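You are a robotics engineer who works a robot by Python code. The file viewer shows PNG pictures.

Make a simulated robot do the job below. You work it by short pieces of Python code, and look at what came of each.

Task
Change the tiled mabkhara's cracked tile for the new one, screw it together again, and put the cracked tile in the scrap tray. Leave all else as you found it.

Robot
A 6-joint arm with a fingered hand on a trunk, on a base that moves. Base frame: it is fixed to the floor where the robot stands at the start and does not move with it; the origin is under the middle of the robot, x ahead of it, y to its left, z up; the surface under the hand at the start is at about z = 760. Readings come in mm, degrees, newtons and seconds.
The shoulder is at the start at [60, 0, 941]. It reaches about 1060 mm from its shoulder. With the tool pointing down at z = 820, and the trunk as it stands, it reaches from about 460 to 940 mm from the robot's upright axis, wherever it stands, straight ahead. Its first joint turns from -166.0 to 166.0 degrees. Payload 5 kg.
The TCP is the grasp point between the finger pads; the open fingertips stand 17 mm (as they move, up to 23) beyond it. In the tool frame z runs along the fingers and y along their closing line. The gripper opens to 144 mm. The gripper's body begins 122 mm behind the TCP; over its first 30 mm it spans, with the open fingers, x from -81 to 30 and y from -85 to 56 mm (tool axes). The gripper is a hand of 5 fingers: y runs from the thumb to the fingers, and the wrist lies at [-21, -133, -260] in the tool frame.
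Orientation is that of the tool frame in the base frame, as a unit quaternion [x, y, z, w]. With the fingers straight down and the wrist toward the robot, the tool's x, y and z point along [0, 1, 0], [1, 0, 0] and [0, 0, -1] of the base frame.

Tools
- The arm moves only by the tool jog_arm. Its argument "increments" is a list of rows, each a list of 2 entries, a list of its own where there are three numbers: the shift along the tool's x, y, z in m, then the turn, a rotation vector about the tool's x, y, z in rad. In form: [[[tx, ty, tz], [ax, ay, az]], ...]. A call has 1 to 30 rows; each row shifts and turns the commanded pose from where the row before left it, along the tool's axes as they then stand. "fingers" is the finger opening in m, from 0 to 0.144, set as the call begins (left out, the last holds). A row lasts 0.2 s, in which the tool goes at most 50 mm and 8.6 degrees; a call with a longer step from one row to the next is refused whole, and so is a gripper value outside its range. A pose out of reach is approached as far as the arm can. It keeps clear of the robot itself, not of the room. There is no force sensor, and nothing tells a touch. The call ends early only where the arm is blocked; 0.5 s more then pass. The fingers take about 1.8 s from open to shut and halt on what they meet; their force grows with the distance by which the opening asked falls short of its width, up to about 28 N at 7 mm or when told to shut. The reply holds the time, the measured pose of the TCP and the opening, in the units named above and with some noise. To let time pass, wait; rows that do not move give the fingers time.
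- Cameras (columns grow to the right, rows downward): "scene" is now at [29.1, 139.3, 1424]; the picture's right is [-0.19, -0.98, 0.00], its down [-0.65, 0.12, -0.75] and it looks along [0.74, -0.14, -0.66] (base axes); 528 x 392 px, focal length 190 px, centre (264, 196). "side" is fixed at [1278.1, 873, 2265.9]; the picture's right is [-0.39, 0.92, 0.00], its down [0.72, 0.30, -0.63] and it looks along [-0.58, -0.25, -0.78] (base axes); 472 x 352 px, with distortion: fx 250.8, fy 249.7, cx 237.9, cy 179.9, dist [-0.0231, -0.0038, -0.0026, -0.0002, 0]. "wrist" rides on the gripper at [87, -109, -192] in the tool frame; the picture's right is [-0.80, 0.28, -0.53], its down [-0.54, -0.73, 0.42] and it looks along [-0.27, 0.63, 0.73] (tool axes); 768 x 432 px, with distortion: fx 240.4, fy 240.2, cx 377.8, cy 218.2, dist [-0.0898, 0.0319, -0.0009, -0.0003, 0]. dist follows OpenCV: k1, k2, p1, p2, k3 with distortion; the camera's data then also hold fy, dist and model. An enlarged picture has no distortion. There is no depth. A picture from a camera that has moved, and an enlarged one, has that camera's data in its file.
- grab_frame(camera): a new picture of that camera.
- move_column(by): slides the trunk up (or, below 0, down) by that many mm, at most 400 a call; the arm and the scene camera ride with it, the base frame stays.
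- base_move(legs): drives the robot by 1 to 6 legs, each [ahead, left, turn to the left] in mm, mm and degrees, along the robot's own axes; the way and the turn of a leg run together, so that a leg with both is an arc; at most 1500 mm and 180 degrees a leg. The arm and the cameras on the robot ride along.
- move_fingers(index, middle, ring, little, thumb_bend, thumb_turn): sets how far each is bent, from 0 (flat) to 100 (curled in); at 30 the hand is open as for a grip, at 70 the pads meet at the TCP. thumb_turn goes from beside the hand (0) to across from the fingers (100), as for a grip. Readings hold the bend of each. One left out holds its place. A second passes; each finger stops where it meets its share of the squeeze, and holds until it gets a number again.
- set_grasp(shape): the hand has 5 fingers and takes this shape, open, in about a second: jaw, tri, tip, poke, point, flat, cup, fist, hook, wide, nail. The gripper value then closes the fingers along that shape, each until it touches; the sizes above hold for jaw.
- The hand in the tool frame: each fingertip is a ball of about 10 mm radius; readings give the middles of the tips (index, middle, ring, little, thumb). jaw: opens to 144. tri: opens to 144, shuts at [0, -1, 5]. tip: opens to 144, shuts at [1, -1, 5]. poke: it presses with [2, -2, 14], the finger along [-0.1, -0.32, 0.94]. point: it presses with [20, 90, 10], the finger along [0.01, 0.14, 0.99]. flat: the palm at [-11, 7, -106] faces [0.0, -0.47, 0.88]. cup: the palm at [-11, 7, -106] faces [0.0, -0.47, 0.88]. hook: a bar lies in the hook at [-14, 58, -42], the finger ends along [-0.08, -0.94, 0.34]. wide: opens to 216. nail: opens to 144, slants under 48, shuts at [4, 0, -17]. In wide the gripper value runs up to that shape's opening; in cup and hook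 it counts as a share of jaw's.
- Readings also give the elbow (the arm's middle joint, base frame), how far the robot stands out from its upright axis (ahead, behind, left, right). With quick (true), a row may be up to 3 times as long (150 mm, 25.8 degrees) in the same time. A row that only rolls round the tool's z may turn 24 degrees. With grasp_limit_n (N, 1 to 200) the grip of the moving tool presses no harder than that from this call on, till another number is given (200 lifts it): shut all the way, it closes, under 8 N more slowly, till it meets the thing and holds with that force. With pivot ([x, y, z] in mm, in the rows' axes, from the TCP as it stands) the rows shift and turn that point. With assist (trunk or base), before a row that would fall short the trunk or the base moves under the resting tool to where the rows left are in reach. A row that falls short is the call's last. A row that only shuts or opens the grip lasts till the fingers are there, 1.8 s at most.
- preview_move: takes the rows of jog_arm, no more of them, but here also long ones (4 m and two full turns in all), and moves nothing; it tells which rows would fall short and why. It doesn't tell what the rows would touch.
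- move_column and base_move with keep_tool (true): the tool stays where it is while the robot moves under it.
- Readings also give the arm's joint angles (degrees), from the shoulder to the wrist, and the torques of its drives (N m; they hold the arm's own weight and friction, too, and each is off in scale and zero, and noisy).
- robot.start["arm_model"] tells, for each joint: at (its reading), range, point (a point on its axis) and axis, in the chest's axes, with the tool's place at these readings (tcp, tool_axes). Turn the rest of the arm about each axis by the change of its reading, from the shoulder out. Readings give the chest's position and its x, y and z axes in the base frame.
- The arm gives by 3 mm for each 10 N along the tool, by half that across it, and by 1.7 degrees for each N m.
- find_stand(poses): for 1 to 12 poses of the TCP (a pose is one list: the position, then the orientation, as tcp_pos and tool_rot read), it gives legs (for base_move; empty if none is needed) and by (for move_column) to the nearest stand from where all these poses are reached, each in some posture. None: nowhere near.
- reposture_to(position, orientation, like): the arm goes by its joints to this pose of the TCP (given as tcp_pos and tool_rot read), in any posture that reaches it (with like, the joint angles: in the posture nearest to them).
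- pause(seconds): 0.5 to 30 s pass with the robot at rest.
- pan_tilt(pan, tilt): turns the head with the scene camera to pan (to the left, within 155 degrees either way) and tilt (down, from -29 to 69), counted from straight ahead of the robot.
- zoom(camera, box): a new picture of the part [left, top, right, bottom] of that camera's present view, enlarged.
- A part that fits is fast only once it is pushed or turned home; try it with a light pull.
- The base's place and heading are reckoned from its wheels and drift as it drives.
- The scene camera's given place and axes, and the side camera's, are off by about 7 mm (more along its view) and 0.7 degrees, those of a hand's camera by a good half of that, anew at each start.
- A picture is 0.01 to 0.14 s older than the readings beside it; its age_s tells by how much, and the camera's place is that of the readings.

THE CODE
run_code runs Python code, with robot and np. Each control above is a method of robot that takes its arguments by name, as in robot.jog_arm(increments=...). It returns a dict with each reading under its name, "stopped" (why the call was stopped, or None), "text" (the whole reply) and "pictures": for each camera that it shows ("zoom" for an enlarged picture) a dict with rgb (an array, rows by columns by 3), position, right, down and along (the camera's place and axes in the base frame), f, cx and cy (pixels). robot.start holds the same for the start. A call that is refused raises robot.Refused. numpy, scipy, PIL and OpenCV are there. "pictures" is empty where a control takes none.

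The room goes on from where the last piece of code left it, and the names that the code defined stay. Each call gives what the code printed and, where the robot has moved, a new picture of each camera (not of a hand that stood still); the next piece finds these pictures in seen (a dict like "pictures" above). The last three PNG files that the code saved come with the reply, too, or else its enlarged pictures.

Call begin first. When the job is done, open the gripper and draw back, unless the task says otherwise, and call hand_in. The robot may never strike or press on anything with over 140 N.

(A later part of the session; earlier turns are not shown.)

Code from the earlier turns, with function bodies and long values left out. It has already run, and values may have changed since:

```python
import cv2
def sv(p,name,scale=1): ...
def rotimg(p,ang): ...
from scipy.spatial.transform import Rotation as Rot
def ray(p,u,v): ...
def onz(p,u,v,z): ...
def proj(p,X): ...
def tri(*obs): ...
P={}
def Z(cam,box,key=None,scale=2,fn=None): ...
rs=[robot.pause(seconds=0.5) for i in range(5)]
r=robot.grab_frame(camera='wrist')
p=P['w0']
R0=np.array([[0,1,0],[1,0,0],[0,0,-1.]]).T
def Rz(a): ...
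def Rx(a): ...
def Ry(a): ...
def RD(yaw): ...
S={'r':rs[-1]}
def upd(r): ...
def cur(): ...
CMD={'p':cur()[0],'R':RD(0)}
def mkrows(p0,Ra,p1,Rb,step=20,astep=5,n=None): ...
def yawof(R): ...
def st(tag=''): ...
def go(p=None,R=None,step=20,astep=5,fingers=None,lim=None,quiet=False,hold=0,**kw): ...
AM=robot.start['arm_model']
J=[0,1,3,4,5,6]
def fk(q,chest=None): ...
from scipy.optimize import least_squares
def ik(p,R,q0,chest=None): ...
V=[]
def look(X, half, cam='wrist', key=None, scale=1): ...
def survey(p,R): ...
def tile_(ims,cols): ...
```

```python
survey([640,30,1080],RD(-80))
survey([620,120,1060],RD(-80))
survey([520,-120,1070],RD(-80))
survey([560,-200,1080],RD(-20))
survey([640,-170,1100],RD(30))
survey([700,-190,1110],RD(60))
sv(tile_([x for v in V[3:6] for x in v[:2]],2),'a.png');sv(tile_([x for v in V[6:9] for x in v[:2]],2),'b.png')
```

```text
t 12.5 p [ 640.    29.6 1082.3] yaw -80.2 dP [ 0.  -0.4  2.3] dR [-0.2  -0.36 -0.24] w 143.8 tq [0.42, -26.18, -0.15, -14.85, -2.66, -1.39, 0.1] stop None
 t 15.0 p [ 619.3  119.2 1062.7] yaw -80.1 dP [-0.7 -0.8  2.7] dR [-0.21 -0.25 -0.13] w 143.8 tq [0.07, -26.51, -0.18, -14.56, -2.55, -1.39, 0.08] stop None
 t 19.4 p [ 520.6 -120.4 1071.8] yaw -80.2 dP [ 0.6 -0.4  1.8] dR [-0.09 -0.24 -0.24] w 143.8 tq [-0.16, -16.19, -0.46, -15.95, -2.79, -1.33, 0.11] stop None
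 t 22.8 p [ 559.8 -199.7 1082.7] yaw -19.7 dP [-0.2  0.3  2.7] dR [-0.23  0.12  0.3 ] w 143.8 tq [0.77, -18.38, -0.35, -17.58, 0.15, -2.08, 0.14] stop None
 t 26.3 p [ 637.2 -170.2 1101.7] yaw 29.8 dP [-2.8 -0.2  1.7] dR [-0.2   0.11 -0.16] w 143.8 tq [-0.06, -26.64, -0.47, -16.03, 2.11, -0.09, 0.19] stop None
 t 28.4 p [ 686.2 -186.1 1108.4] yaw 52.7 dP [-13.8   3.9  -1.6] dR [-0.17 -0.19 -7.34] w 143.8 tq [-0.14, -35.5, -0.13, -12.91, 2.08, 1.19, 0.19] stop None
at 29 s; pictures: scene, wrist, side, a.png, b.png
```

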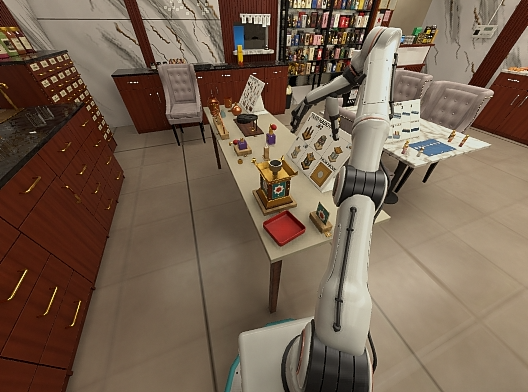

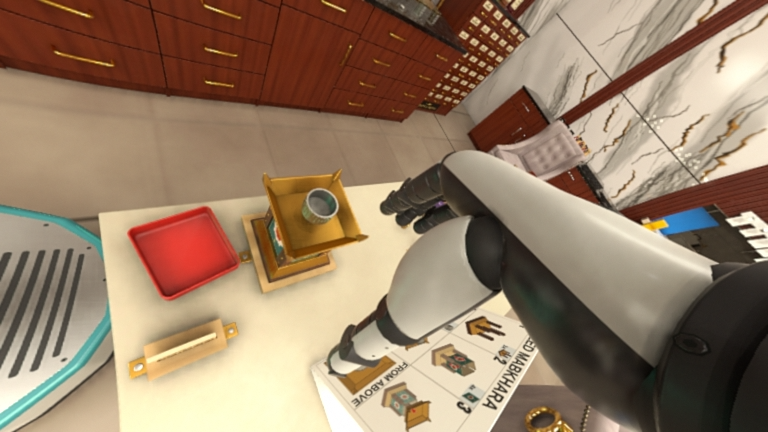

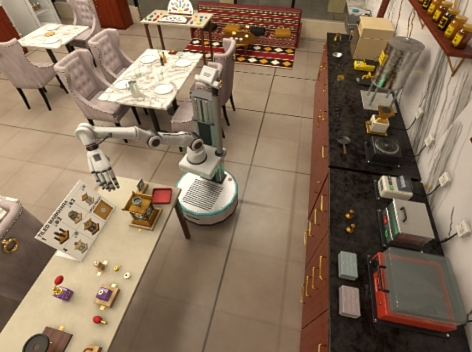

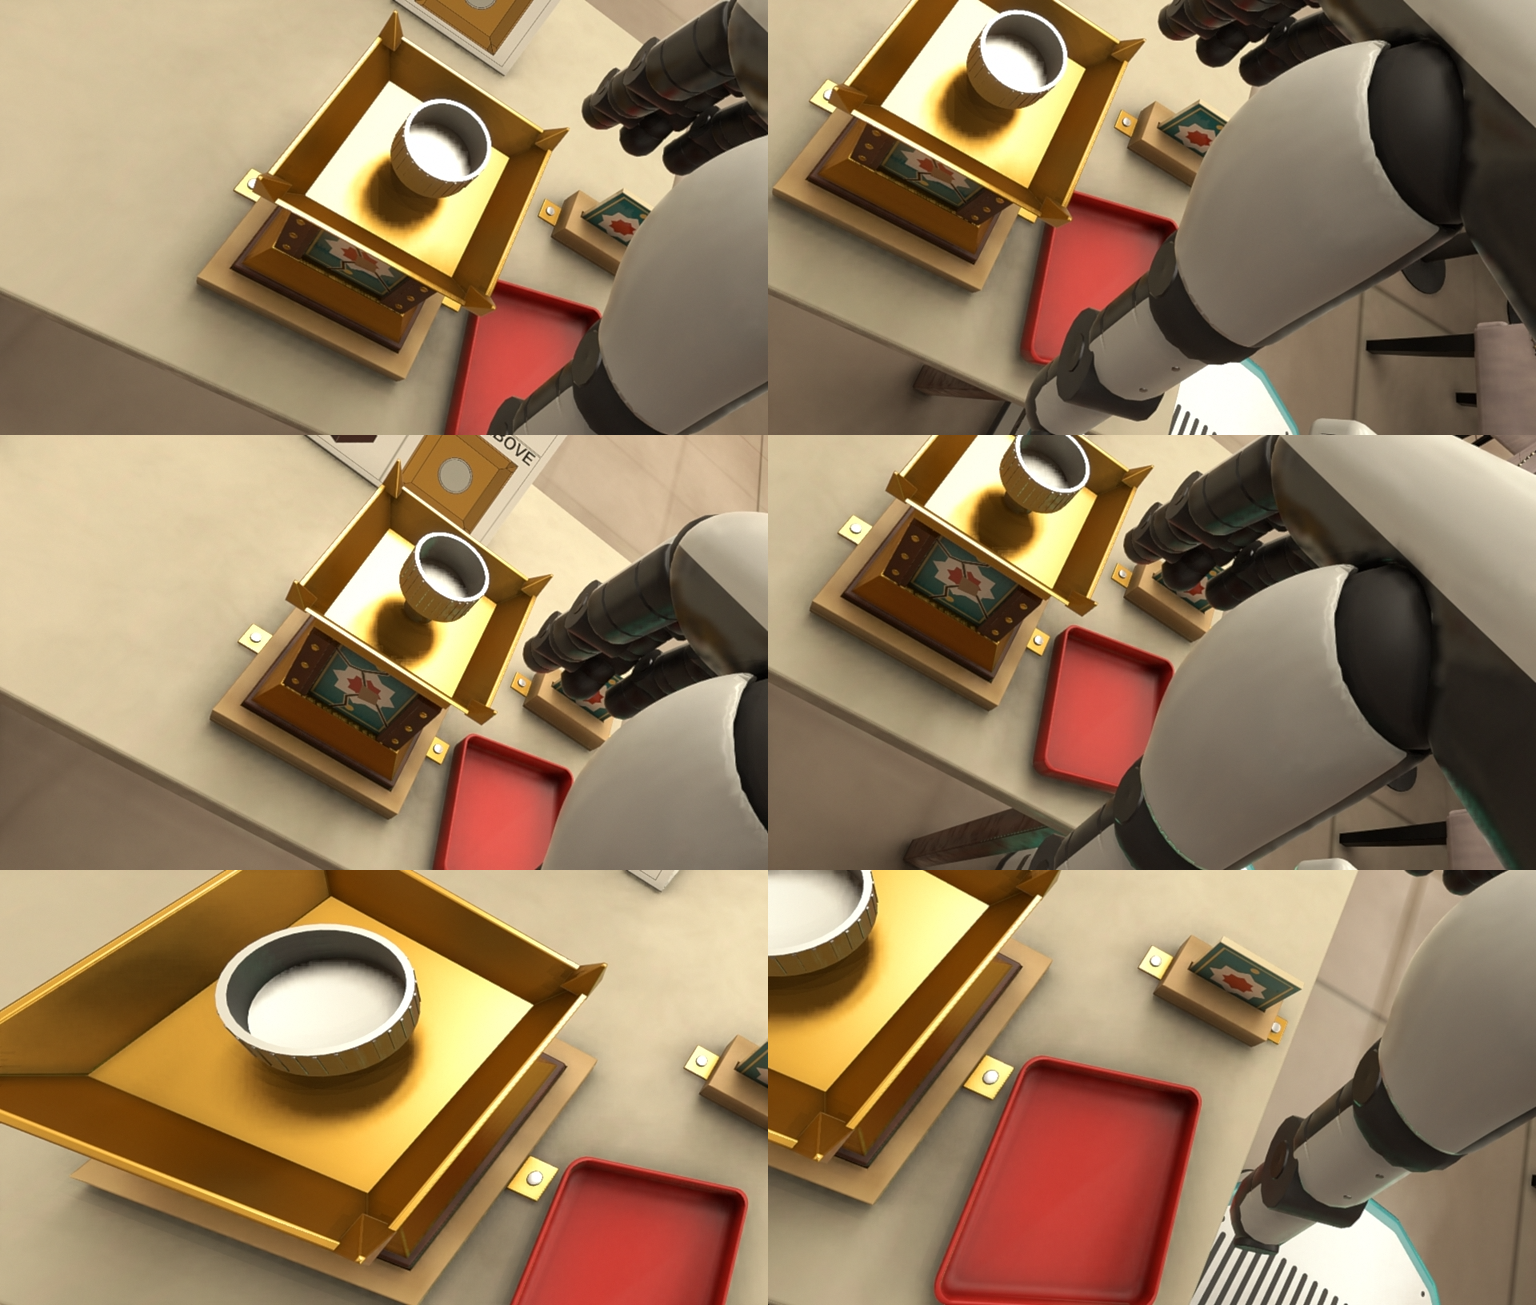

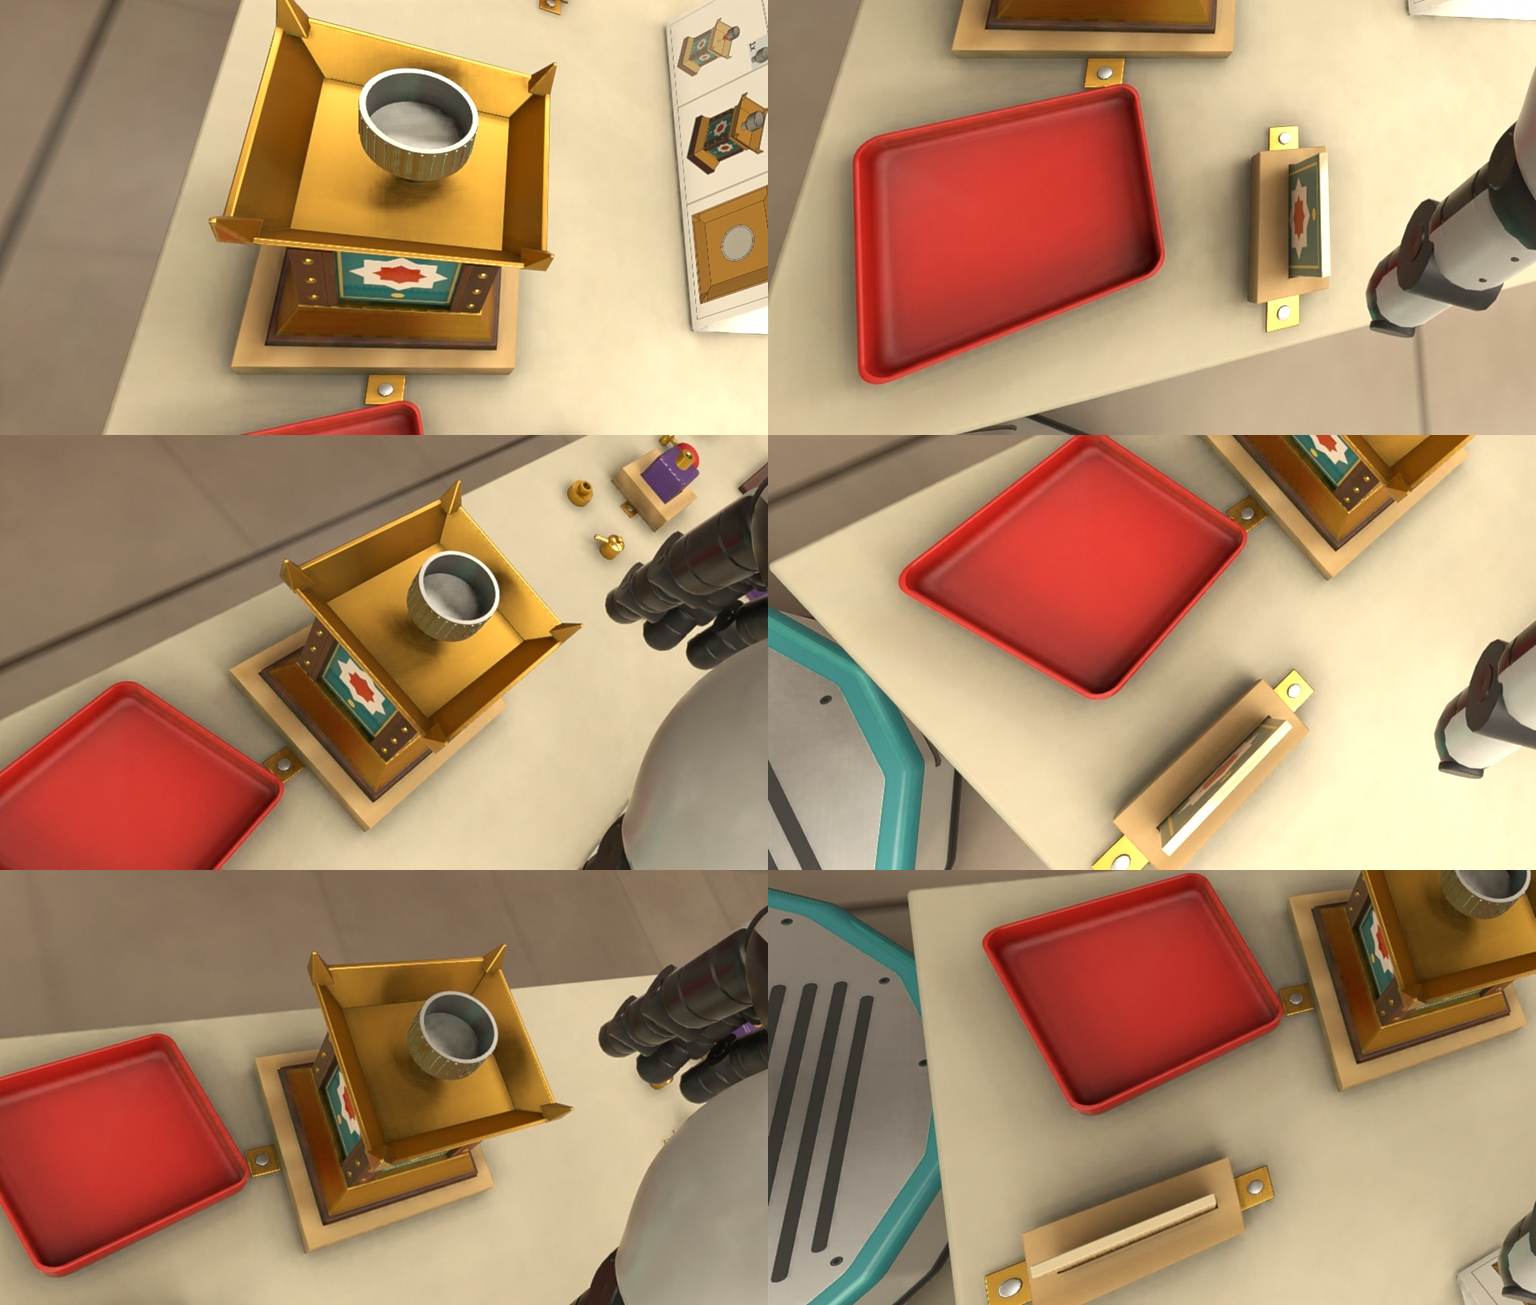

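```python
OB={(0,0):dict(FL=(388,22),FR=(568,118),NR=(531,296),NL=(296,205),J1=(330,359)),
(0,1):dict(J1=(1143,79),H1=(1270,191),H2=(1225,383)),
(1,0):dict(FL=(291,460),FR=(543,482),NR=(579,697),NL=(290,740),J1=(383,801),H1=(555,837)),
(1,1):dict(J1=(1070,590),H2=(1266,802),NR=(1264,485),NL=(978,529)),
(2,0):dict(FL=(222,978),FR=(466,873),NR=(599,1054),NL=(400,1227),J1=(440,1199),H1=(589,1148)),
(2,1):dict(J1=(1026,1018),H1=(1172,968)),
(3,0):dict(FR=(395,11),NR=(568,128),NL=(493,311),FL=(258,178),H1=(549,211)),
(3,1):dict(H1=(1126,122),NR=(1144,38)),
(4,0):dict(FR=(399,459),NR=(552,575),J2=(255,636),J1=(437,748),H1=(521,682)),
(4,1):dict(J2=(855,528),J1=(1038,640),H1=(1122,573),NR=(1153,465)),
(5,0):dict(NR=(606,964),NL=(360,1259),J1=(535,1178),H1=(702,1061)),
(5,1):dict(J1=(990,1077),H1=(1156,961),H2=(1276,1028),NL=(818,1158)),
(6,0):dict(FR=(556,63),NR=(553,257),NL=(210,220),J1=(386,390)),
(6,1):dict(J1=(1104,73),H1=(1284,138),H2=(1283,313)),
(7,0):dict(FL=(459,481),FR=(581,626),NL=(284,561),NR=(436,750),J1=(285,765)),
(7,1):dict(J1=(1247,514),H1=(1294,691),H2=(1121,862)),
(8,0):dict(NL=(316,953),FL=(505,944),FR=(573,1109),J1=(262,1160)),
(8,1):dict(J1=(1296,998),H1=(1255,1187),H2=(1010,1287))}
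print([v[0]['rgb'].shape for v in V])
obs=[]
for (i,j),d in OB.items():
    for k,(u,v) in d.items():
        if k!='J2': obs.append((V[i][j],k,u-768*j,v-435*(i%3)))
names=sorted({o[1] for o in obs})
def corr(p,x):
    C=np.array([p['right'],p['down'],p['along']]).T
    U,_,Vt=np.linalg.svd(C);C=U@Vt
    C2=C@Rot.from_rotvec(np.radians(x[3:6])).as_matrix()
    q=dict(p);q['position']=np.array(p['position'])+C@x[:3];q['right'],q['down'],q['along']=C2.T
    return q
X0=np.array([tri(*[(o[0],o[2],o[3]) for o in obs if o[1]==n])[0] for n in names])
def res(x):
    X=x[6:].reshape(-1,3)
    return np.concatenate([proj(corr(p,x),X[names.index(k)])[0]-[u,v] for p,k,u,v in obs]+[x[:3]/8,x[3:6]/1.0])
x0=np.r_[np.zeros(6),X0.ravel()];print(np.sqrt(np.mean(res(x0)**2)))
s_=least_squares(res,x0,loss='soft_l1');print(np.sqrt(np.mean(s_.fun**2)),s_.x[:6]);print(np.sqrt(np.diag(np.linalg.inv(s_.jac.T@s_.jac)))[:9])
for n,X,Y in zip(names,s_.x[6:].reshape(-1,3),X0): print(n,X,Y)
print(s_.fun[:-6].reshape(-1,2).round(1).tolist())
HE=s_.x[:6].copy()
CMD['p'],CMD['R']=cur()
go([620,-150,1090],RD(20))
print(S['r']['text'])
```

```text
[(435, 768, 3), (435, 768, 3), (435, 768, 3), (435, 768, 3), (435, 768, 3), (435, 768, 3), (435, 768, 3), (435, 768, 3), (435, 768, 3)]
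1.767903358657079
1.3612216323582698 [ 3.42  0.7   3.21  0.01 -0.76 -0.46]
[4.61 3.72 6.4  0.1  0.1  0.08 0.63 0.42 8.74]
FL [764.43  38.58 962.74] [765.9  38.1 965.4]
FR [ 790.18 -101.88  962.06] [ 789.7 -102.6  965.7]
H1 [ 580.18 -199.83  760.75] [ 579.8 -197.5  770.2]
H2 [ 458.03 -221.82  761.78] [ 459.1 -217.9  770.3]
J1 [612.33 -61.55 760.74] [613.4 -61.4 768.1]
NL [624.46  12.87 961.4 ] [626.1  13.8 963.3]
NR [ 650.33 -128.    960.72] [ 649.3 -127.1  964.5]
[[-1.1, 1.5], [0.2, 1.3], [-0.1, 1.0], [-0.9, 1.7], [-0.7, 1.8], [0.2, 1.9], [0.7, 1.9], [-0.4, 2.1], [0.6, -0.1], [-0.0, -0.0], [1.2, -0.2], [0.8, -0.1], [0.9, -0.1], [0.1, -0.6], [1.4, -0.5], [0.4, -2.1], [1.4, 1.5], [1.4, 0.1], [0.7, 0.2], [0.4, 0.1], [0.2, -0.3], [0.1, -1.7], [0.2, -0.5], [0.4, -0.6], [-0.1, -0.4], [0.3, -0.5], [-1.4, -0.9], [-1.2, 0.1], [-0.8, -2.5], [-1.5, -0.7], [-0.2, 0.1], [-0.9, 0.1], [-0.9, 1.0], [0.7, 0.8], [0.6, 1.1], [0.4, 1.9], [0.8, 1.7], [-0.2, 1.3], [0.4, 2.0], [0.3, 2.0], [-0.4, -0.6], [-0.2, 1.0], [-0.7, -0.1], [-0.2, -0.3], [0.2, -0.3], [-0.2, -0.1], [-0.3, -0.6], [-0.4, -0.1], [-0.8, 0.2], [-0.4, -0.0], [-0.3, 1.2], [-1.0, -0.3], [0.1, -0.1], [-0.1, 0.4], [0.0, 0.4], [-0.4, -2.8], [1.8, -2.0], [0.4, -2.0], [10.0, -6.1], [-1.1, -1.6], [0.0, -1.7], [-0.3, -1.8], [-0.3, -0.2], [-2.9, -0.6], [-0.0, -0.5], [-0.1, 0.2], [0.3, 0.1], [0.1, 0.7], [0.1, 0.1], [0.2, -0.3]]
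 t 31.1 p [ 616.3 -148.7 1090.3] yaw 20.0 dP [-3.7  1.3  0.3] dR [ 0.23  0.12 -0.05] w 143.8 tq [0.17, -22.71, -0.26, -17.3, 1.81, -0.42, 0.13] stop None
time_s: 31.1
tcp_pos: [616.3, -148.7, 1090.3]
tool_rot: [0.574, 0.819, 0.001, -0.002]
width: 143.8
shape: jaw
bend: [30.0, 30.0, 30.0, 30.0, 30.0, 97.0]
fingertips: [[8.5, 80.9, 5.5], [-15.9, 80.9, 5.9], [-38.6, 83.0, -0.6], [-60.6, 80.4, -27.3], [0.5, -82.8, 3.6]]
joint angles: [26.1, 7.1, 0.0, 79.3, 4.5, 81.4, -73.7]
joint torques: [0.17, -22.71, -0.26, -17.3, 1.81, -0.42, 0.13]
elbow: [136.3, -34.3, 1284.9]
joints allow a turn about the tool's z of: [140.0, -60.0]
trunk travel left (down, up): [-350.0, 240.0]
robot x, y, heading: [-3.4, -2.1, -0.1]
stands out: [729.0, 319.0, 319.0, 319.0]
chest position: [0.5, -0.7, 941.4]
chest axes: [[1.0, 0.0, -0.0008], [0.0, 1.0, 0.0001], [0.0008, -0.0001, 1.0]]
head pan, tilt: [-10.9, 41.4]
at 31 s; pictures: scene, wrist, side
```

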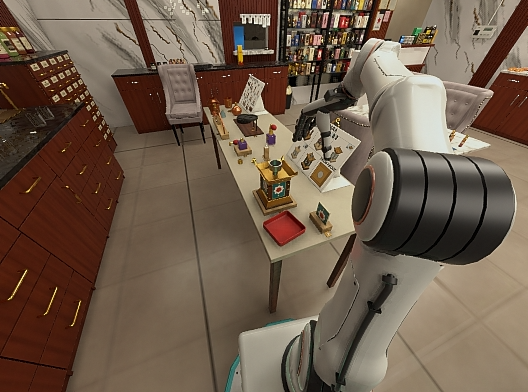

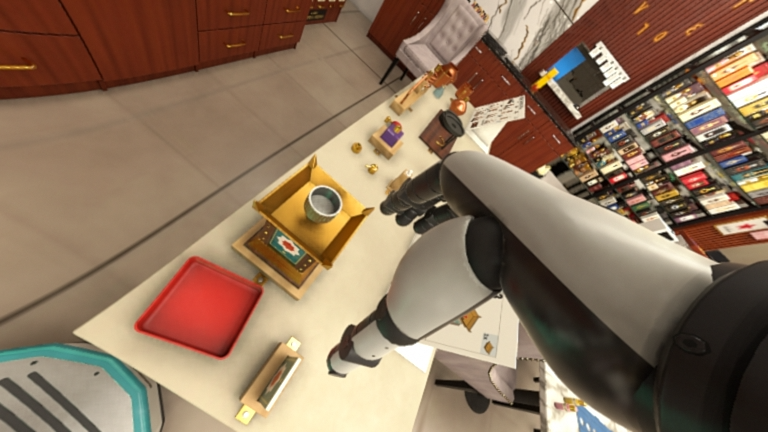

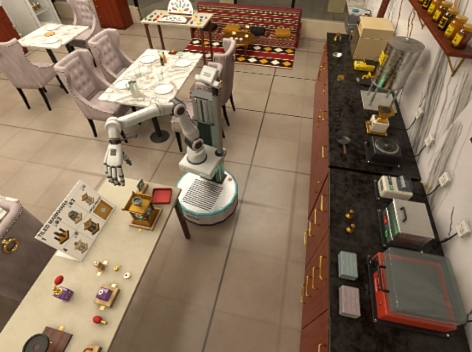

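```python
def sync(): CMD['p'],CMD['R']=cur()
def pv(p,R):
    rv=Rot.from_matrix(CMD['R'].T@R).as_rotvec()
    r=robot.preview_move(increments=[[list(map(float,CMD['R'].T@(np.array(p)-CMD['p'])/1000)),list(map(float,rv))]])
    return r['text']
sync()
cands=[([620,-170,1060],Rx(30)@RD(20)),([560,-100,1040],Ry(-30)@RD(-10)),([680,-100,1100],Ry(25)@RD(-20)),([640,0,1070],Rx(-25)@RD(-50))]
for p,R in cands:
    q,e=ik(p,R,S['r']['joint angles']); print(q.round(0),round(e,1),pv(p,R))
```

```text
[ 39.  20.   0.  77.  25.  98. -87.] 0.0 every row is in reach
fingertips at the last pose, as now bent (base frame): [[695.0, -136.0, 1074.0], [705.0, -156.0, 1062.0], [713.0, -177.0, 1056.0], [718.0, -210.0, 1069.0], [544.0, -194.0, 1043.0]]
[ 21. -29.   0. 134.  54.  18. -62.] 0.0 every row is in reach
fingertips at the last pose, as now bent (base frame): [[635.0, -106.0, 1077.0], [632.0, -131.0, 1074.0], [627.0, -153.0, 1078.0], [608.0, -175.0, 1098.0], [493.0, -87.0, 996.0]]
[  7.  39.   0.  27. -56. 128. -38.] 0.0 every row is in reach
fingertips at the last pose, as now bent (base frame): [[752.0, -119.0, 1062.0], [744.0, -143.0, 1065.0], [741.0, -165.0, 1073.0], [743.0, -185.0, 1102.0], [610.0, -72.0, 1130.0]]
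[-22.  10.   0.  87. -89.  98.  45.] 0.0 every row is in reach
fingertips at the last pose, as now bent (base frame): [[700.0, -53.0, 1089.0], [682.0, -69.0, 1096.0], [665.0, -81.0, 1108.0], [646.0, -80.0, 1137.0], [588.0, 56.0, 1040.0]]
at 31 s; pictures: scene, wrist, side
```

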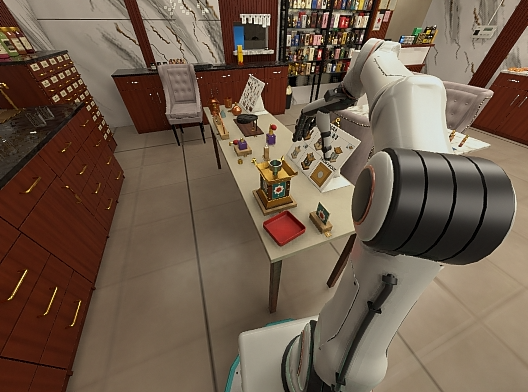

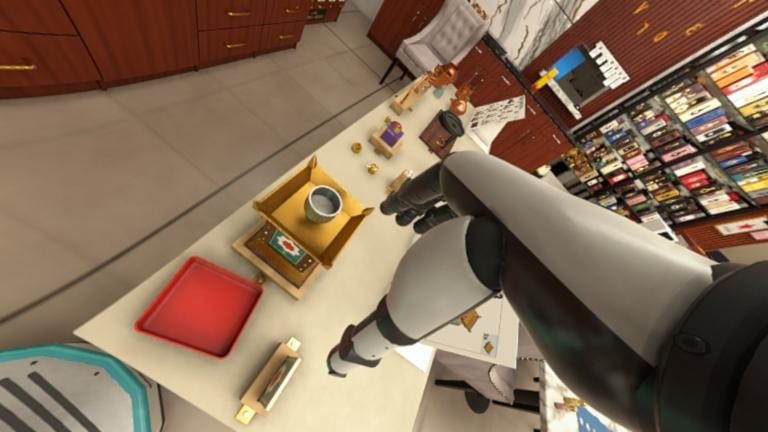

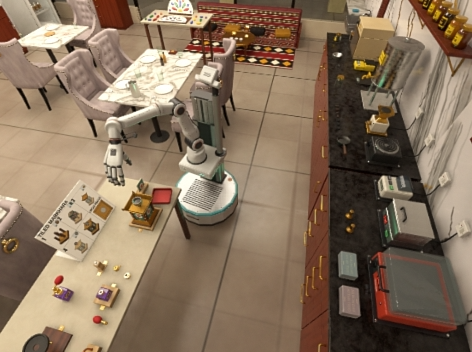

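```python
cands=[([640,-210,1070],Rx(30)@RD(20)),([600,-100,1070],Ry(-25)@RD(-10)),([620,-100,1090],Ry(22)@RD(-20)),([640,0,1070],Rx(-25)@RD(-50))]
for p,R in cands: survey(p,R)
go([620,-60,1090],RD(-20))
sv(tile_([x for v in V[9:11] for x in v[:2]],2),'a.png');sv(tile_([x for v in V[11:13] for x in v[:2]],2),'b.png')
```

```text
t 32.8 p [ 641.3 -211.5 1070.5] yaw 17.7 dP [ 1.3 -1.5  0.5] dR [ 0.17 -0.23  0.19] w 143.8 tq [-0.15, -30.25, -0.46, -15.96, 3.25, 1.31, -0.01] stop None
 t 36.3 p [ 602.2 -101.8 1069.5] yaw -10.7 dP [ 2.2 -1.8 -0.5] dR [-0.03 -0.02  0.27] w 143.8 tq [-0.12, -13.49, -0.16, -18.74, 0.58, -2.33, 0.17] stop None
 t 40.0 p [ 622.6 -101.1 1089.2] yaw -21.2 dP [ 2.6 -1.1 -0.8] dR [-0.02 -0.21  0.17] w 143.8 tq [0.19, -26.93, -0.27, -15.66, -0.64, -1.31, 0.19] stop None
 t 43.0 p [ 642.9   -0.1 1070.8] yaw -47.1 dP [ 2.9 -0.1  0.8] dR [-0.31 -0.35  0.1 ] w 143.8 tq [0.51, -23.76, -0.23, -16.17, -3.39, -1.34, 0.15] stop None
 t 45.4 p [ 620.4  -59.7 1090.8] yaw -19.5 dP [0.4 0.3 0.8] dR [0.06 0.32 0.46] w 143.8 tq [-0.67, -19.76, -0.28, -17.48, -0.75, -2.16, 0.14] stop None
at 45 s; pictures: scene, wrist, side, a.png, b.png
```

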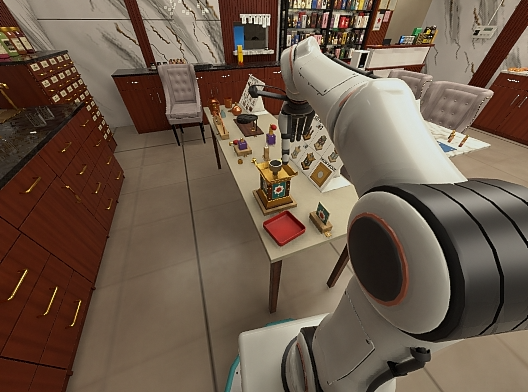

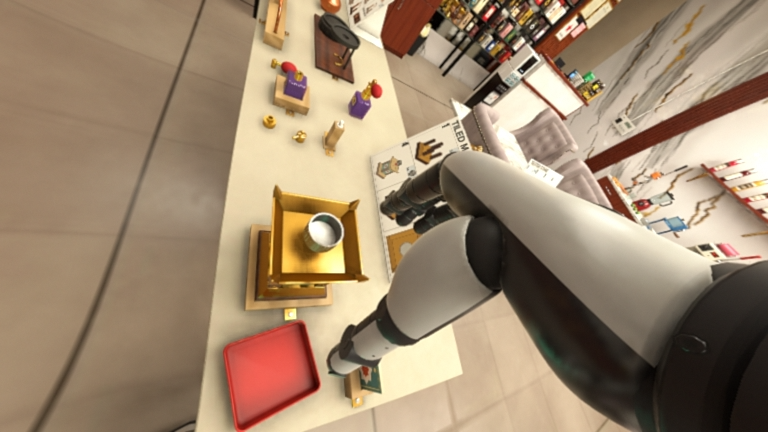

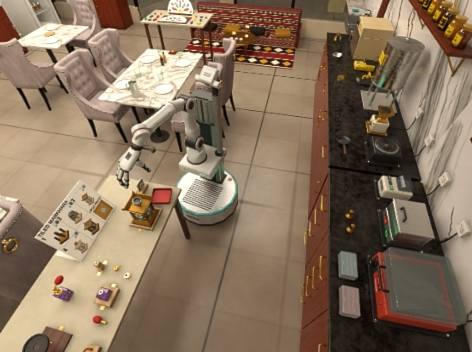

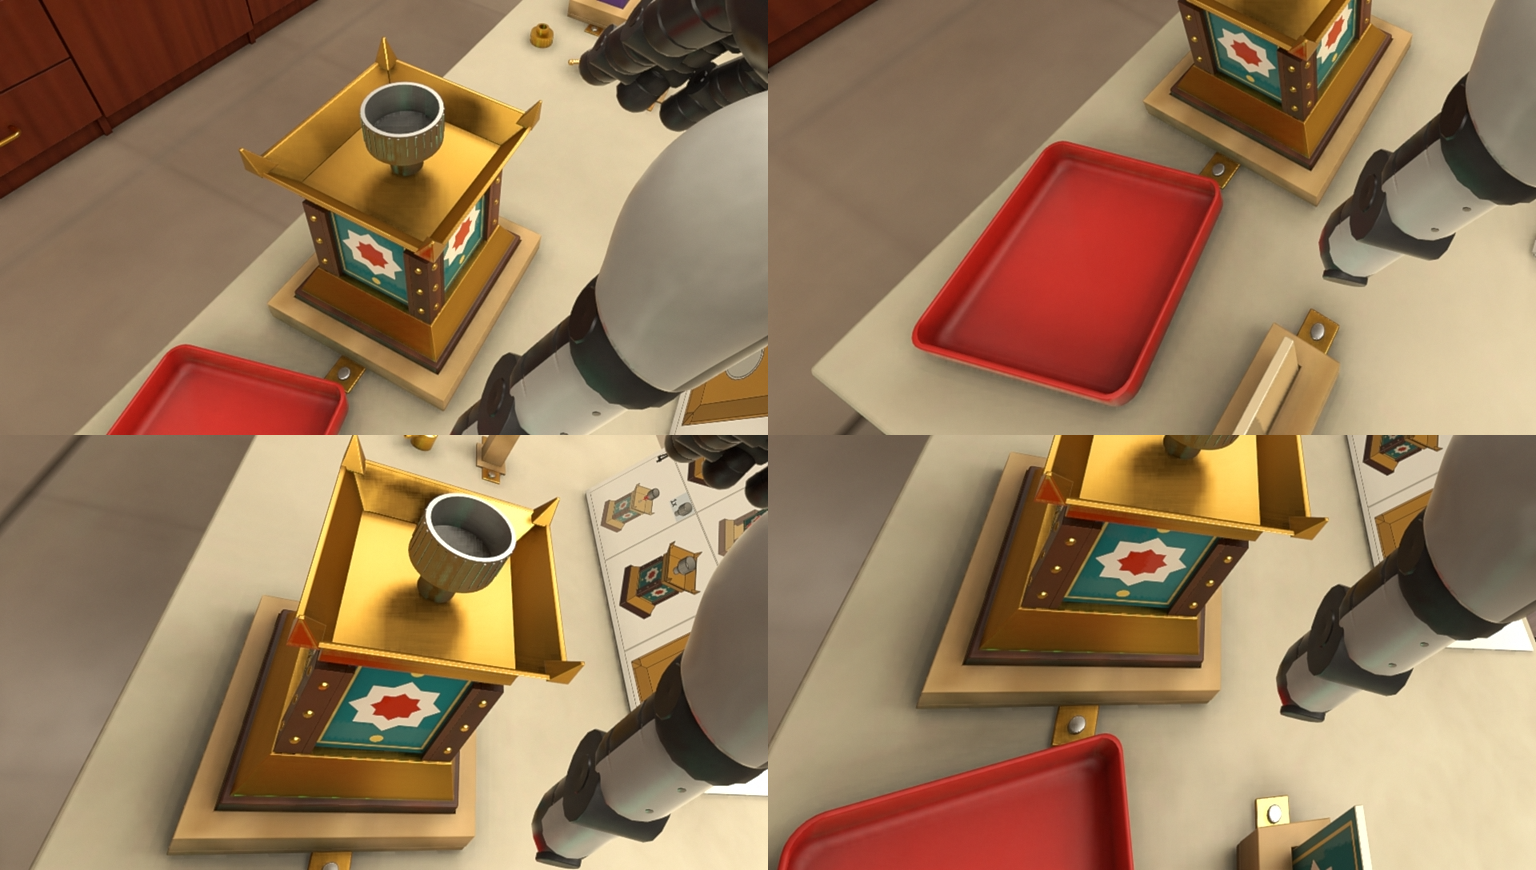

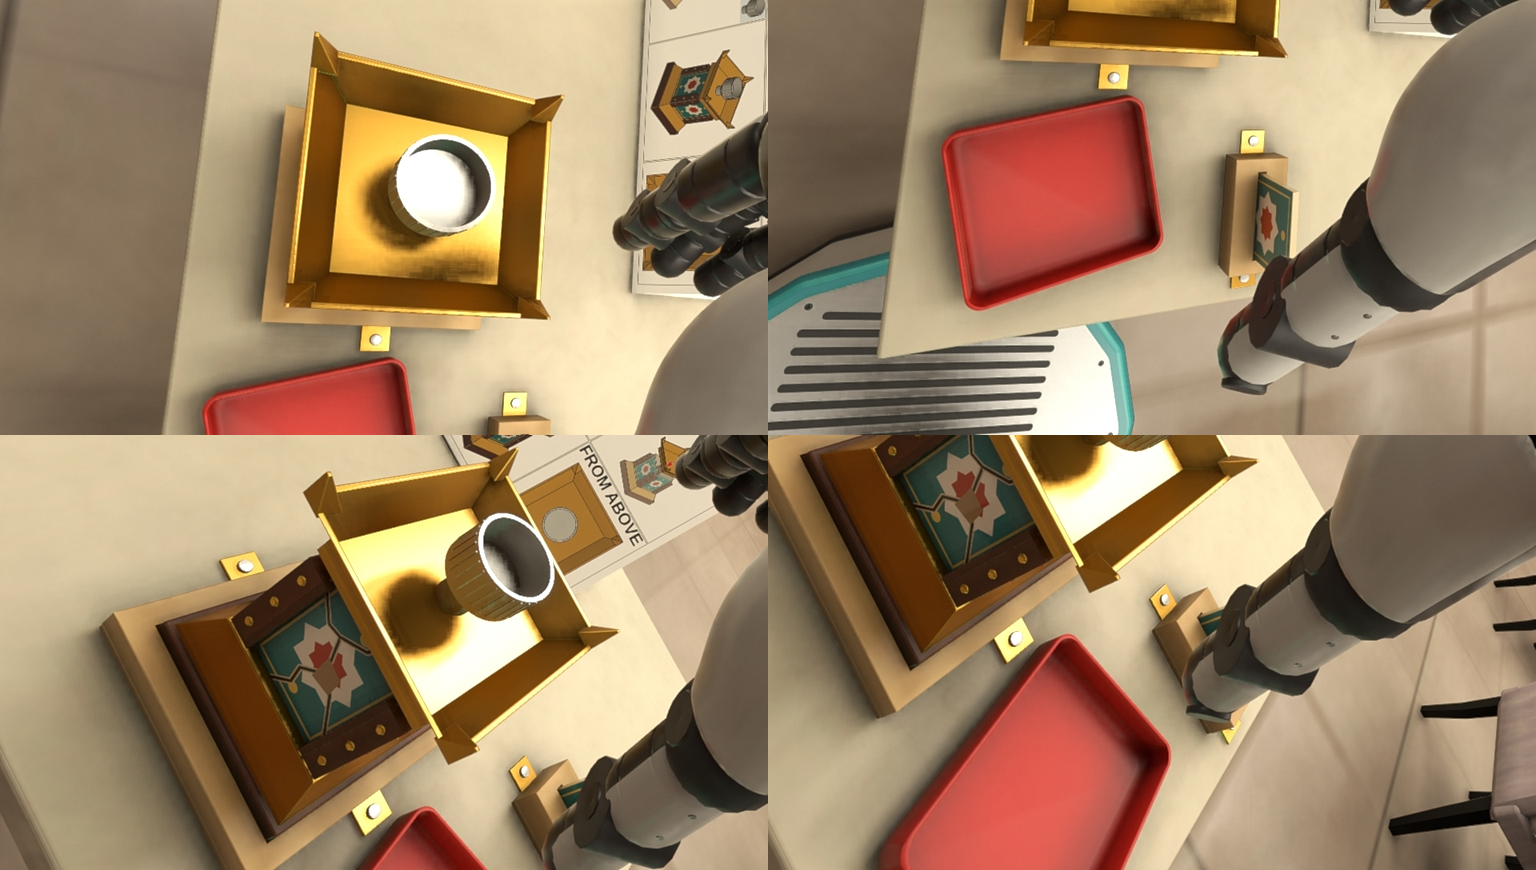

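```python
OB2={(9,0):dict(FL=(385,38),FR=(540,100),NL=(242,149),J1=(345,374)),(9,1):dict(J1=(1219,169),H1=(1318,331)),
(10,0):dict(FR=(558,498),NR=(584,663)),(10,1):dict(J1=(1076,724),H1=(1274,814),NR=(1327,519)),
(11,0):dict(FL=(316,32),FR=(563,95),NR=(549,318),NL=(286,306),J1=(376,340),H1=(516,403)),(11,1):dict(J1=(1114,77),H1=(1253,141),NR=(1287,56)),
(12,0):dict(FR=(517,448),NR=(619,633),NL=(478,749),FL=(329,474),J1=(374,811),H1=(525,771)),(12,1):dict(J1=(1016,638),H1=(1165,600),NR=(1257,460))}
obs=[o for o in obs if not(o[0] is V[7][0] and o[1]=='NR')]
for (i,j),d in OB2.items():
    for k,(u,v) in d.items(): obs.append((V[i][j],k,u-768*j,v-435*((i-9)%2)))
x0=s_.x
s_=least_squares(res,x0,loss='soft_l1');print(np.sqrt(np.mean(s_.fun**2)),s_.x[:6]);print(np.sqrt(np.diag(np.linalg.inv(s_.jac.T@s_.jac)))[:9])
for n,X in zip(names,s_.x[6:].reshape(-1,3)): print(n,X)
print(s_.fun[:-6].reshape(-1,2).round(1).tolist()[-32:])
HE=s_.x[:6].copy(); PT=dict(zip(names,s_.x[6:].reshape(-1,3)))
def C_(i,j): return corr(V[i][j],HE)
def T(*a):
    return tri(*[(C_(i,j),u-768*j,v%435) for i,j,u,v in a])
print('cup rim centre',T((0,0,463,143),(1,0,446,576),(2,0,442,1016),(3,0,447,141),(4,0,451,567),(7,0,459,590),(8,0,459,1024),(9,0,403,109),(10,0,471,527),(11,0,445,184),(12,0,516,558)))
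print('floor FL',T((0,0,385,92),(1,0,326,532),(2,0,286,1020),(6,0,324,78),(10,0,362,509),(11,0,345,103)))
print('floor FR',T((2,0,442,941),(3,0,390,81),(4,0,391,517),(5,0,331,896),(11,0,506,136)))
print('floor NL',T((1,0,329,705),(2,0,386,1164),(5,0,369,1192),(11,0,331,272)))
print('floor NR',T((2,0,529,1066),(5,0,533,1004),(11,0,498,284),(1,0,513,684)))
print('new tile top far +y',T((6,1,1320,154),(7,1,1284,721),(8,1,1214,1195),(9,1,1285,337),(10,1,1357,807),(5,1,1220,947)))
print('new tile top near +y',T((6,1,1322,277),(7,1,1163,849),(8,1,1028,1267),(5,1,1299,989)))
print('new tile top far -y',T((6,1,1327,153),(7,1,1291,729),(8,1,1217,1203),(9,1,1293,341),(10,1,1363,806)))
ctr=np.mean([PT[k] for k in('FL','FR','NL','NR')],0);print(ctr)
d=PT['FL']+PT['FR']-PT['NL']-PT['NR'];print(np.degrees(np.arctan2(d[1],d[0])),np.linalg.norm(d)/2)
d=PT['H1']-PT['H2'];print(np.degrees(np.arctan2(d[1],d[0])),np.linalg.norm(d))
for i,u,v in [(11,395,184),(11,496,187),(11,446,135),(11,444,233)]: print(onz(C_(i,0),u,v,975))
```

```text
1.0805252455746723 [ 3.08  0.3   1.66  0.03 -0.57 -0.32]
[0.74 0.72 0.52 0.09 0.08 0.07 0.47 0.42 0.93]
FL [764.73  38.22 964.7 ]
FR [ 790.1  -102.06  964.11]
H1 [ 580.04 -199.45  764.34]
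H2 [ 458.39 -220.74  764.79]
J1 [612.58 -61.75 764.1 ]
NL [624.86  12.91 963.39]
NR [ 650.18 -127.56  963.37]
[[0.1, 1.1], [-0.0, 0.6], [0.1, -0.2], [-2.7, -2.1], [0.3, -0.2], [-2.4, -0.5], [-1.3, -1.2], [-0.8, -0.1], [-1.2, -0.3], [-0.2, -1.3], [-1.2, -0.5], [0.2, -0.7], [-0.4, -1.5], [-0.2, -0.5], [-0.1, 1.2], [-0.0, 1.0], [0.6, 0.4], [0.6, -0.3], [0.4, -0.7], [0.4, -0.0], [0.6, 0.3], [0.9, -0.3], [0.1, 0.4], [-0.8, 0.8], [-1.6, -0.7], [-3.5, 2.9], [-1.6, 0.0], [-2.1, 0.7], [-1.9, 1.5], [-2.1, 1.3], [-1.6, 0.5], [-0.4, 1.9]]
cup rim centre (array([707.5, -43.8, 976.2]), [1.5, 1.1, 1.3, 0.6, 1.3, 2.8, 2.0, 1.1, 1.1, 0.8, 1.3])
floor FL (array([748.1,  14.9, 922.1]), [1.8, 0.9, 0.5, 1.4, 0.9, 0.6])
floor FR (array([764.6, -83. , 929.7]), [1.4, 1.9, 6.3, 2.5, 1.3])
floor NL (array([652.1,  -4.5, 903.9]), [1.1, 2.0, 0.2, 2.2])
floor NR (array([ 666.9, -103.8,  918.3]), [1.0, 1.1, 1.1, 1.2])
new tile top far +y (array([ 554. , -201.7,  863.9]), [1.1, 0.5, 1.2, 0.4, 2.1, 3.5])
new tile top near +y (array([ 482.4, -214.9,  862.5]), [0.7, 1.0, 1.7, 1.5])
new tile top far -y (array([ 555.3, -207. ,  865.1]), [0.4, 1.2, 1.4, 0.2, 0.8])
[707.47 -44.62 963.89]
10.292400975150182 142.18760466429794
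9.924586320994221 123.5071143226662
[698.45 -18.58 975.  ]
[715.12 -71.53 975.  ]
[733.99 -36.98 975.  ]
[680.66 -49.85 975.  ]
at 45 s; pictures: none, as the robot has not moved
```

```python
def fing(w,lim=None,n=1):
    kw={} if lim is None else dict(grasp_limit_n=lim)
    r=upd(robot.jog_arm(increments=[[[0,0,0],[0,0,0]]]*n,fingers=w/1000,**kw)); return r
def ft(tag=''):
    r=S['r'];print(tag,'w',r['width'],'bend',r['bend'],'tips',r['fingertips'])
FREE={}
ims=[]
for sh in ('jaw','tri','tip'):
    upd(robot.set_grasp(shape=sh)); ft(sh)
    for w in (80,55,30,6,0):
        fing(w); upd(robot.pause(seconds=0.5)); ft(sh+str(w)); FREE[sh,w]=np.array(S['r']['fingertips'])
        if w in(55,6): ims.append(Z('wrist',[240,140,560,380],scale=1))
sv(tile_(ims,2),'a.png')
ims=[]
for i in (9,10,12):
    p=C_(i,0);im=cv2.resize(p['rgb'],None,fx=3,fy=3,interpolation=cv2.INTER_CUBIC)
    for z,rad in ((976,27.5),(950,27.5),(920,11)):
        a=np.radians(np.arange(0,360,10));uv=proj(p,np.c_[707.4+rad*np.cos(a),-44.4+rad*np.sin(a),z+0*a])*3+1
        for u,v in uv: cv2.circle(im,(int(round(u)),int(round(v))),1,(255,0,0),-1)
    u,v=(proj(p,[707.4,-44.4,950])[0]*3).astype(int); ims.append(im[max(0,v-230):v+230,u-230:u+230])
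sv(tile_(ims,3),'b.png')
```

```text
jaw w 143.8 bend [30.0, 30.0, 30.0, 30.0, 30.0, 97.0] tips [[8.5, 80.9, 5.5], [-15.9, 80.9, 5.9], [-38.6, 83.0, -0.6], [-60.6, 80.4, -27.3], [0.5, -82.8, 3.6]]
jaw80 w 79.3 bend [48.0, 48.0, 48.0, 48.0, 48.0, 100.0] tips [[8.2, 49.7, 6.7], [-15.3, 49.3, 5.9], [-39.3, 51.1, -0.3], [-60.2, 54.4, -17.5], [0.6, -51.1, 3.8]]
jaw55 w 54.7 bend [55.0, 55.0, 55.0, 54.0, 55.0, 100.0] tips [[8.7, 36.8, 5.4], [-15.5, 37.7, 5.0], [-39.1, 38.6, 0.2], [-60.1, 40.7, -16.8], [0.3, -37.9, 4.0]]
jaw30 w 29.0 bend [62.0, 62.0, 62.0, 61.0, 62.0, 100.0] tips [[8.6, 25.3, 5.4], [-15.3, 24.9, 5.4], [-38.8, 26.2, 0.3], [-60.5, 29.0, -16.7], [0.6, -26.8, 4.2]]
jaw6 w 5.7 bend [68.0, 68.0, 68.0, 68.0, 68.0, 100.0] tips [[8.8, 13.2, 5.4], [-15.2, 13.4, 6.0], [-38.4, 14.0, 1.0], [-61.2, 17.0, -16.9], [0.2, -14.4, 4.4]]
jaw0 w 0.1 bend [70.0, 71.0, 71.0, 71.0, 70.0, 100.0] tips [[8.4, 9.2, 6.3], [-15.7, 5.2, 3.7], [-39.0, 7.0, 1.9], [-60.6, 10.1, -17.3], [-1.2, -2.9, 1.9]]
tri w 135.3 bend [32.0, 34.0, 94.0, 93.0, 34.0, 98.0] tips [[12.2, 79.7, 6.2], [-13.4, 73.3, 7.5], [-35.3, -11.1, -76.0], [-52.5, -14.0, -81.9], [0.1, -79.4, 3.6]]
tri80 w 80.0 bend [48.0, 48.0, 95.0, 96.0, 48.0, 100.0] tips [[11.6, 49.4, 5.9], [-12.3, 50.4, 4.6], [-34.3, -9.4, -77.8], [-51.5, -11.5, -87.8], [0.0, -50.8, 3.4]]
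tri55 w 54.9 bend [55.0, 55.0, 95.0, 96.0, 55.0, 100.0] tips [[12.1, 37.4, 4.7], [-12.8, 37.2, 4.5], [-34.3, -9.4, -77.8], [-52.6, -12.1, -87.0], [0.6, -39.1, 3.9]]
tri30 w 28.7 bend [62.0, 62.0, 95.0, 96.0, 62.0, 100.0] tips [[12.1, 24.8, 5.9], [-12.8, 24.5, 5.5], [-34.4, -10.3, -79.6], [-52.0, -11.6, -87.3], [0.3, -27.0, 4.6]]
tri6 w 5.2 bend [68.0, 68.0, 95.0, 96.0, 69.0, 100.0] tips [[12.0, 13.0, 6.2], [-12.0, 12.9, 5.0], [-34.4, -10.3, -79.6], [-50.5, -11.8, -87.3], [-1.1, -14.9, 3.9]]
tri0 w 0.0 bend [71.0, 71.0, 100.0, 100.0, 70.0, 100.0] tips [[12.7, 4.3, 4.5], [-13.1, 5.3, 3.9], [-35.0, -9.3, -88.8], [-52.4, -8.6, -96.7], [-0.5, -3.0, 2.9]]
tip w 139.6 bend [31.0, 91.0, 97.0, 97.0, 30.0, 98.0] tips [[0.1, 79.8, 5.2], [-13.8, -7.7, -63.4], [-34.7, -10.4, -82.7], [-51.3, -11.4, -89.8], [-0.2, -77.7, 3.9]]
tip80 w 79.8 bend [47.0, 93.0, 95.0, 96.0, 48.0, 100.0] tips [[0.5, 49.3, 5.4], [-12.6, -4.9, -67.2], [-34.5, -10.3, -78.8], [-52.0, -11.8, -87.7], [0.2, -50.9, 4.0]]
tip55 w 54.2 bend [54.0, 93.0, 95.0, 96.0, 55.0, 100.0] tips [[-0.3, 36.9, 6.1], [-13.0, -5.4, -67.4], [-34.5, -10.3, -78.8], [-51.3, -10.9, -87.9], [0.8, -39.2, 4.0]]
tip30 w 29.0 bend [61.0, 93.0, 95.0, 96.0, 62.0, 100.0] tips [[0.5, 25.0, 6.1], [-12.4, -5.1, -67.0], [-34.5, -10.3, -78.8], [-50.9, -12.0, -88.3], [0.0, -25.9, 4.4]]
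tip6 w 4.5 bend [67.0, 93.0, 95.0, 96.0, 68.0, 100.0] tips [[0.7, 12.9, 6.2], [-13.0, -4.3, -66.3], [-34.9, -10.1, -78.3], [-51.5, -11.7, -86.4], [0.4, -15.0, 3.8]]
tip0 w 0.0 bend [70.0, 99.0, 100.0, 100.0, 70.0, 100.0] tips [[2.6, 6.2, 5.1], [-12.1, -4.4, -79.1], [-35.6, -9.2, -90.0], [-50.5, -9.2, -98.3], [-0.4, -8.0, 4.0]]
at 77 s; pictures: scene, wrist, side, a.png, b.png
```

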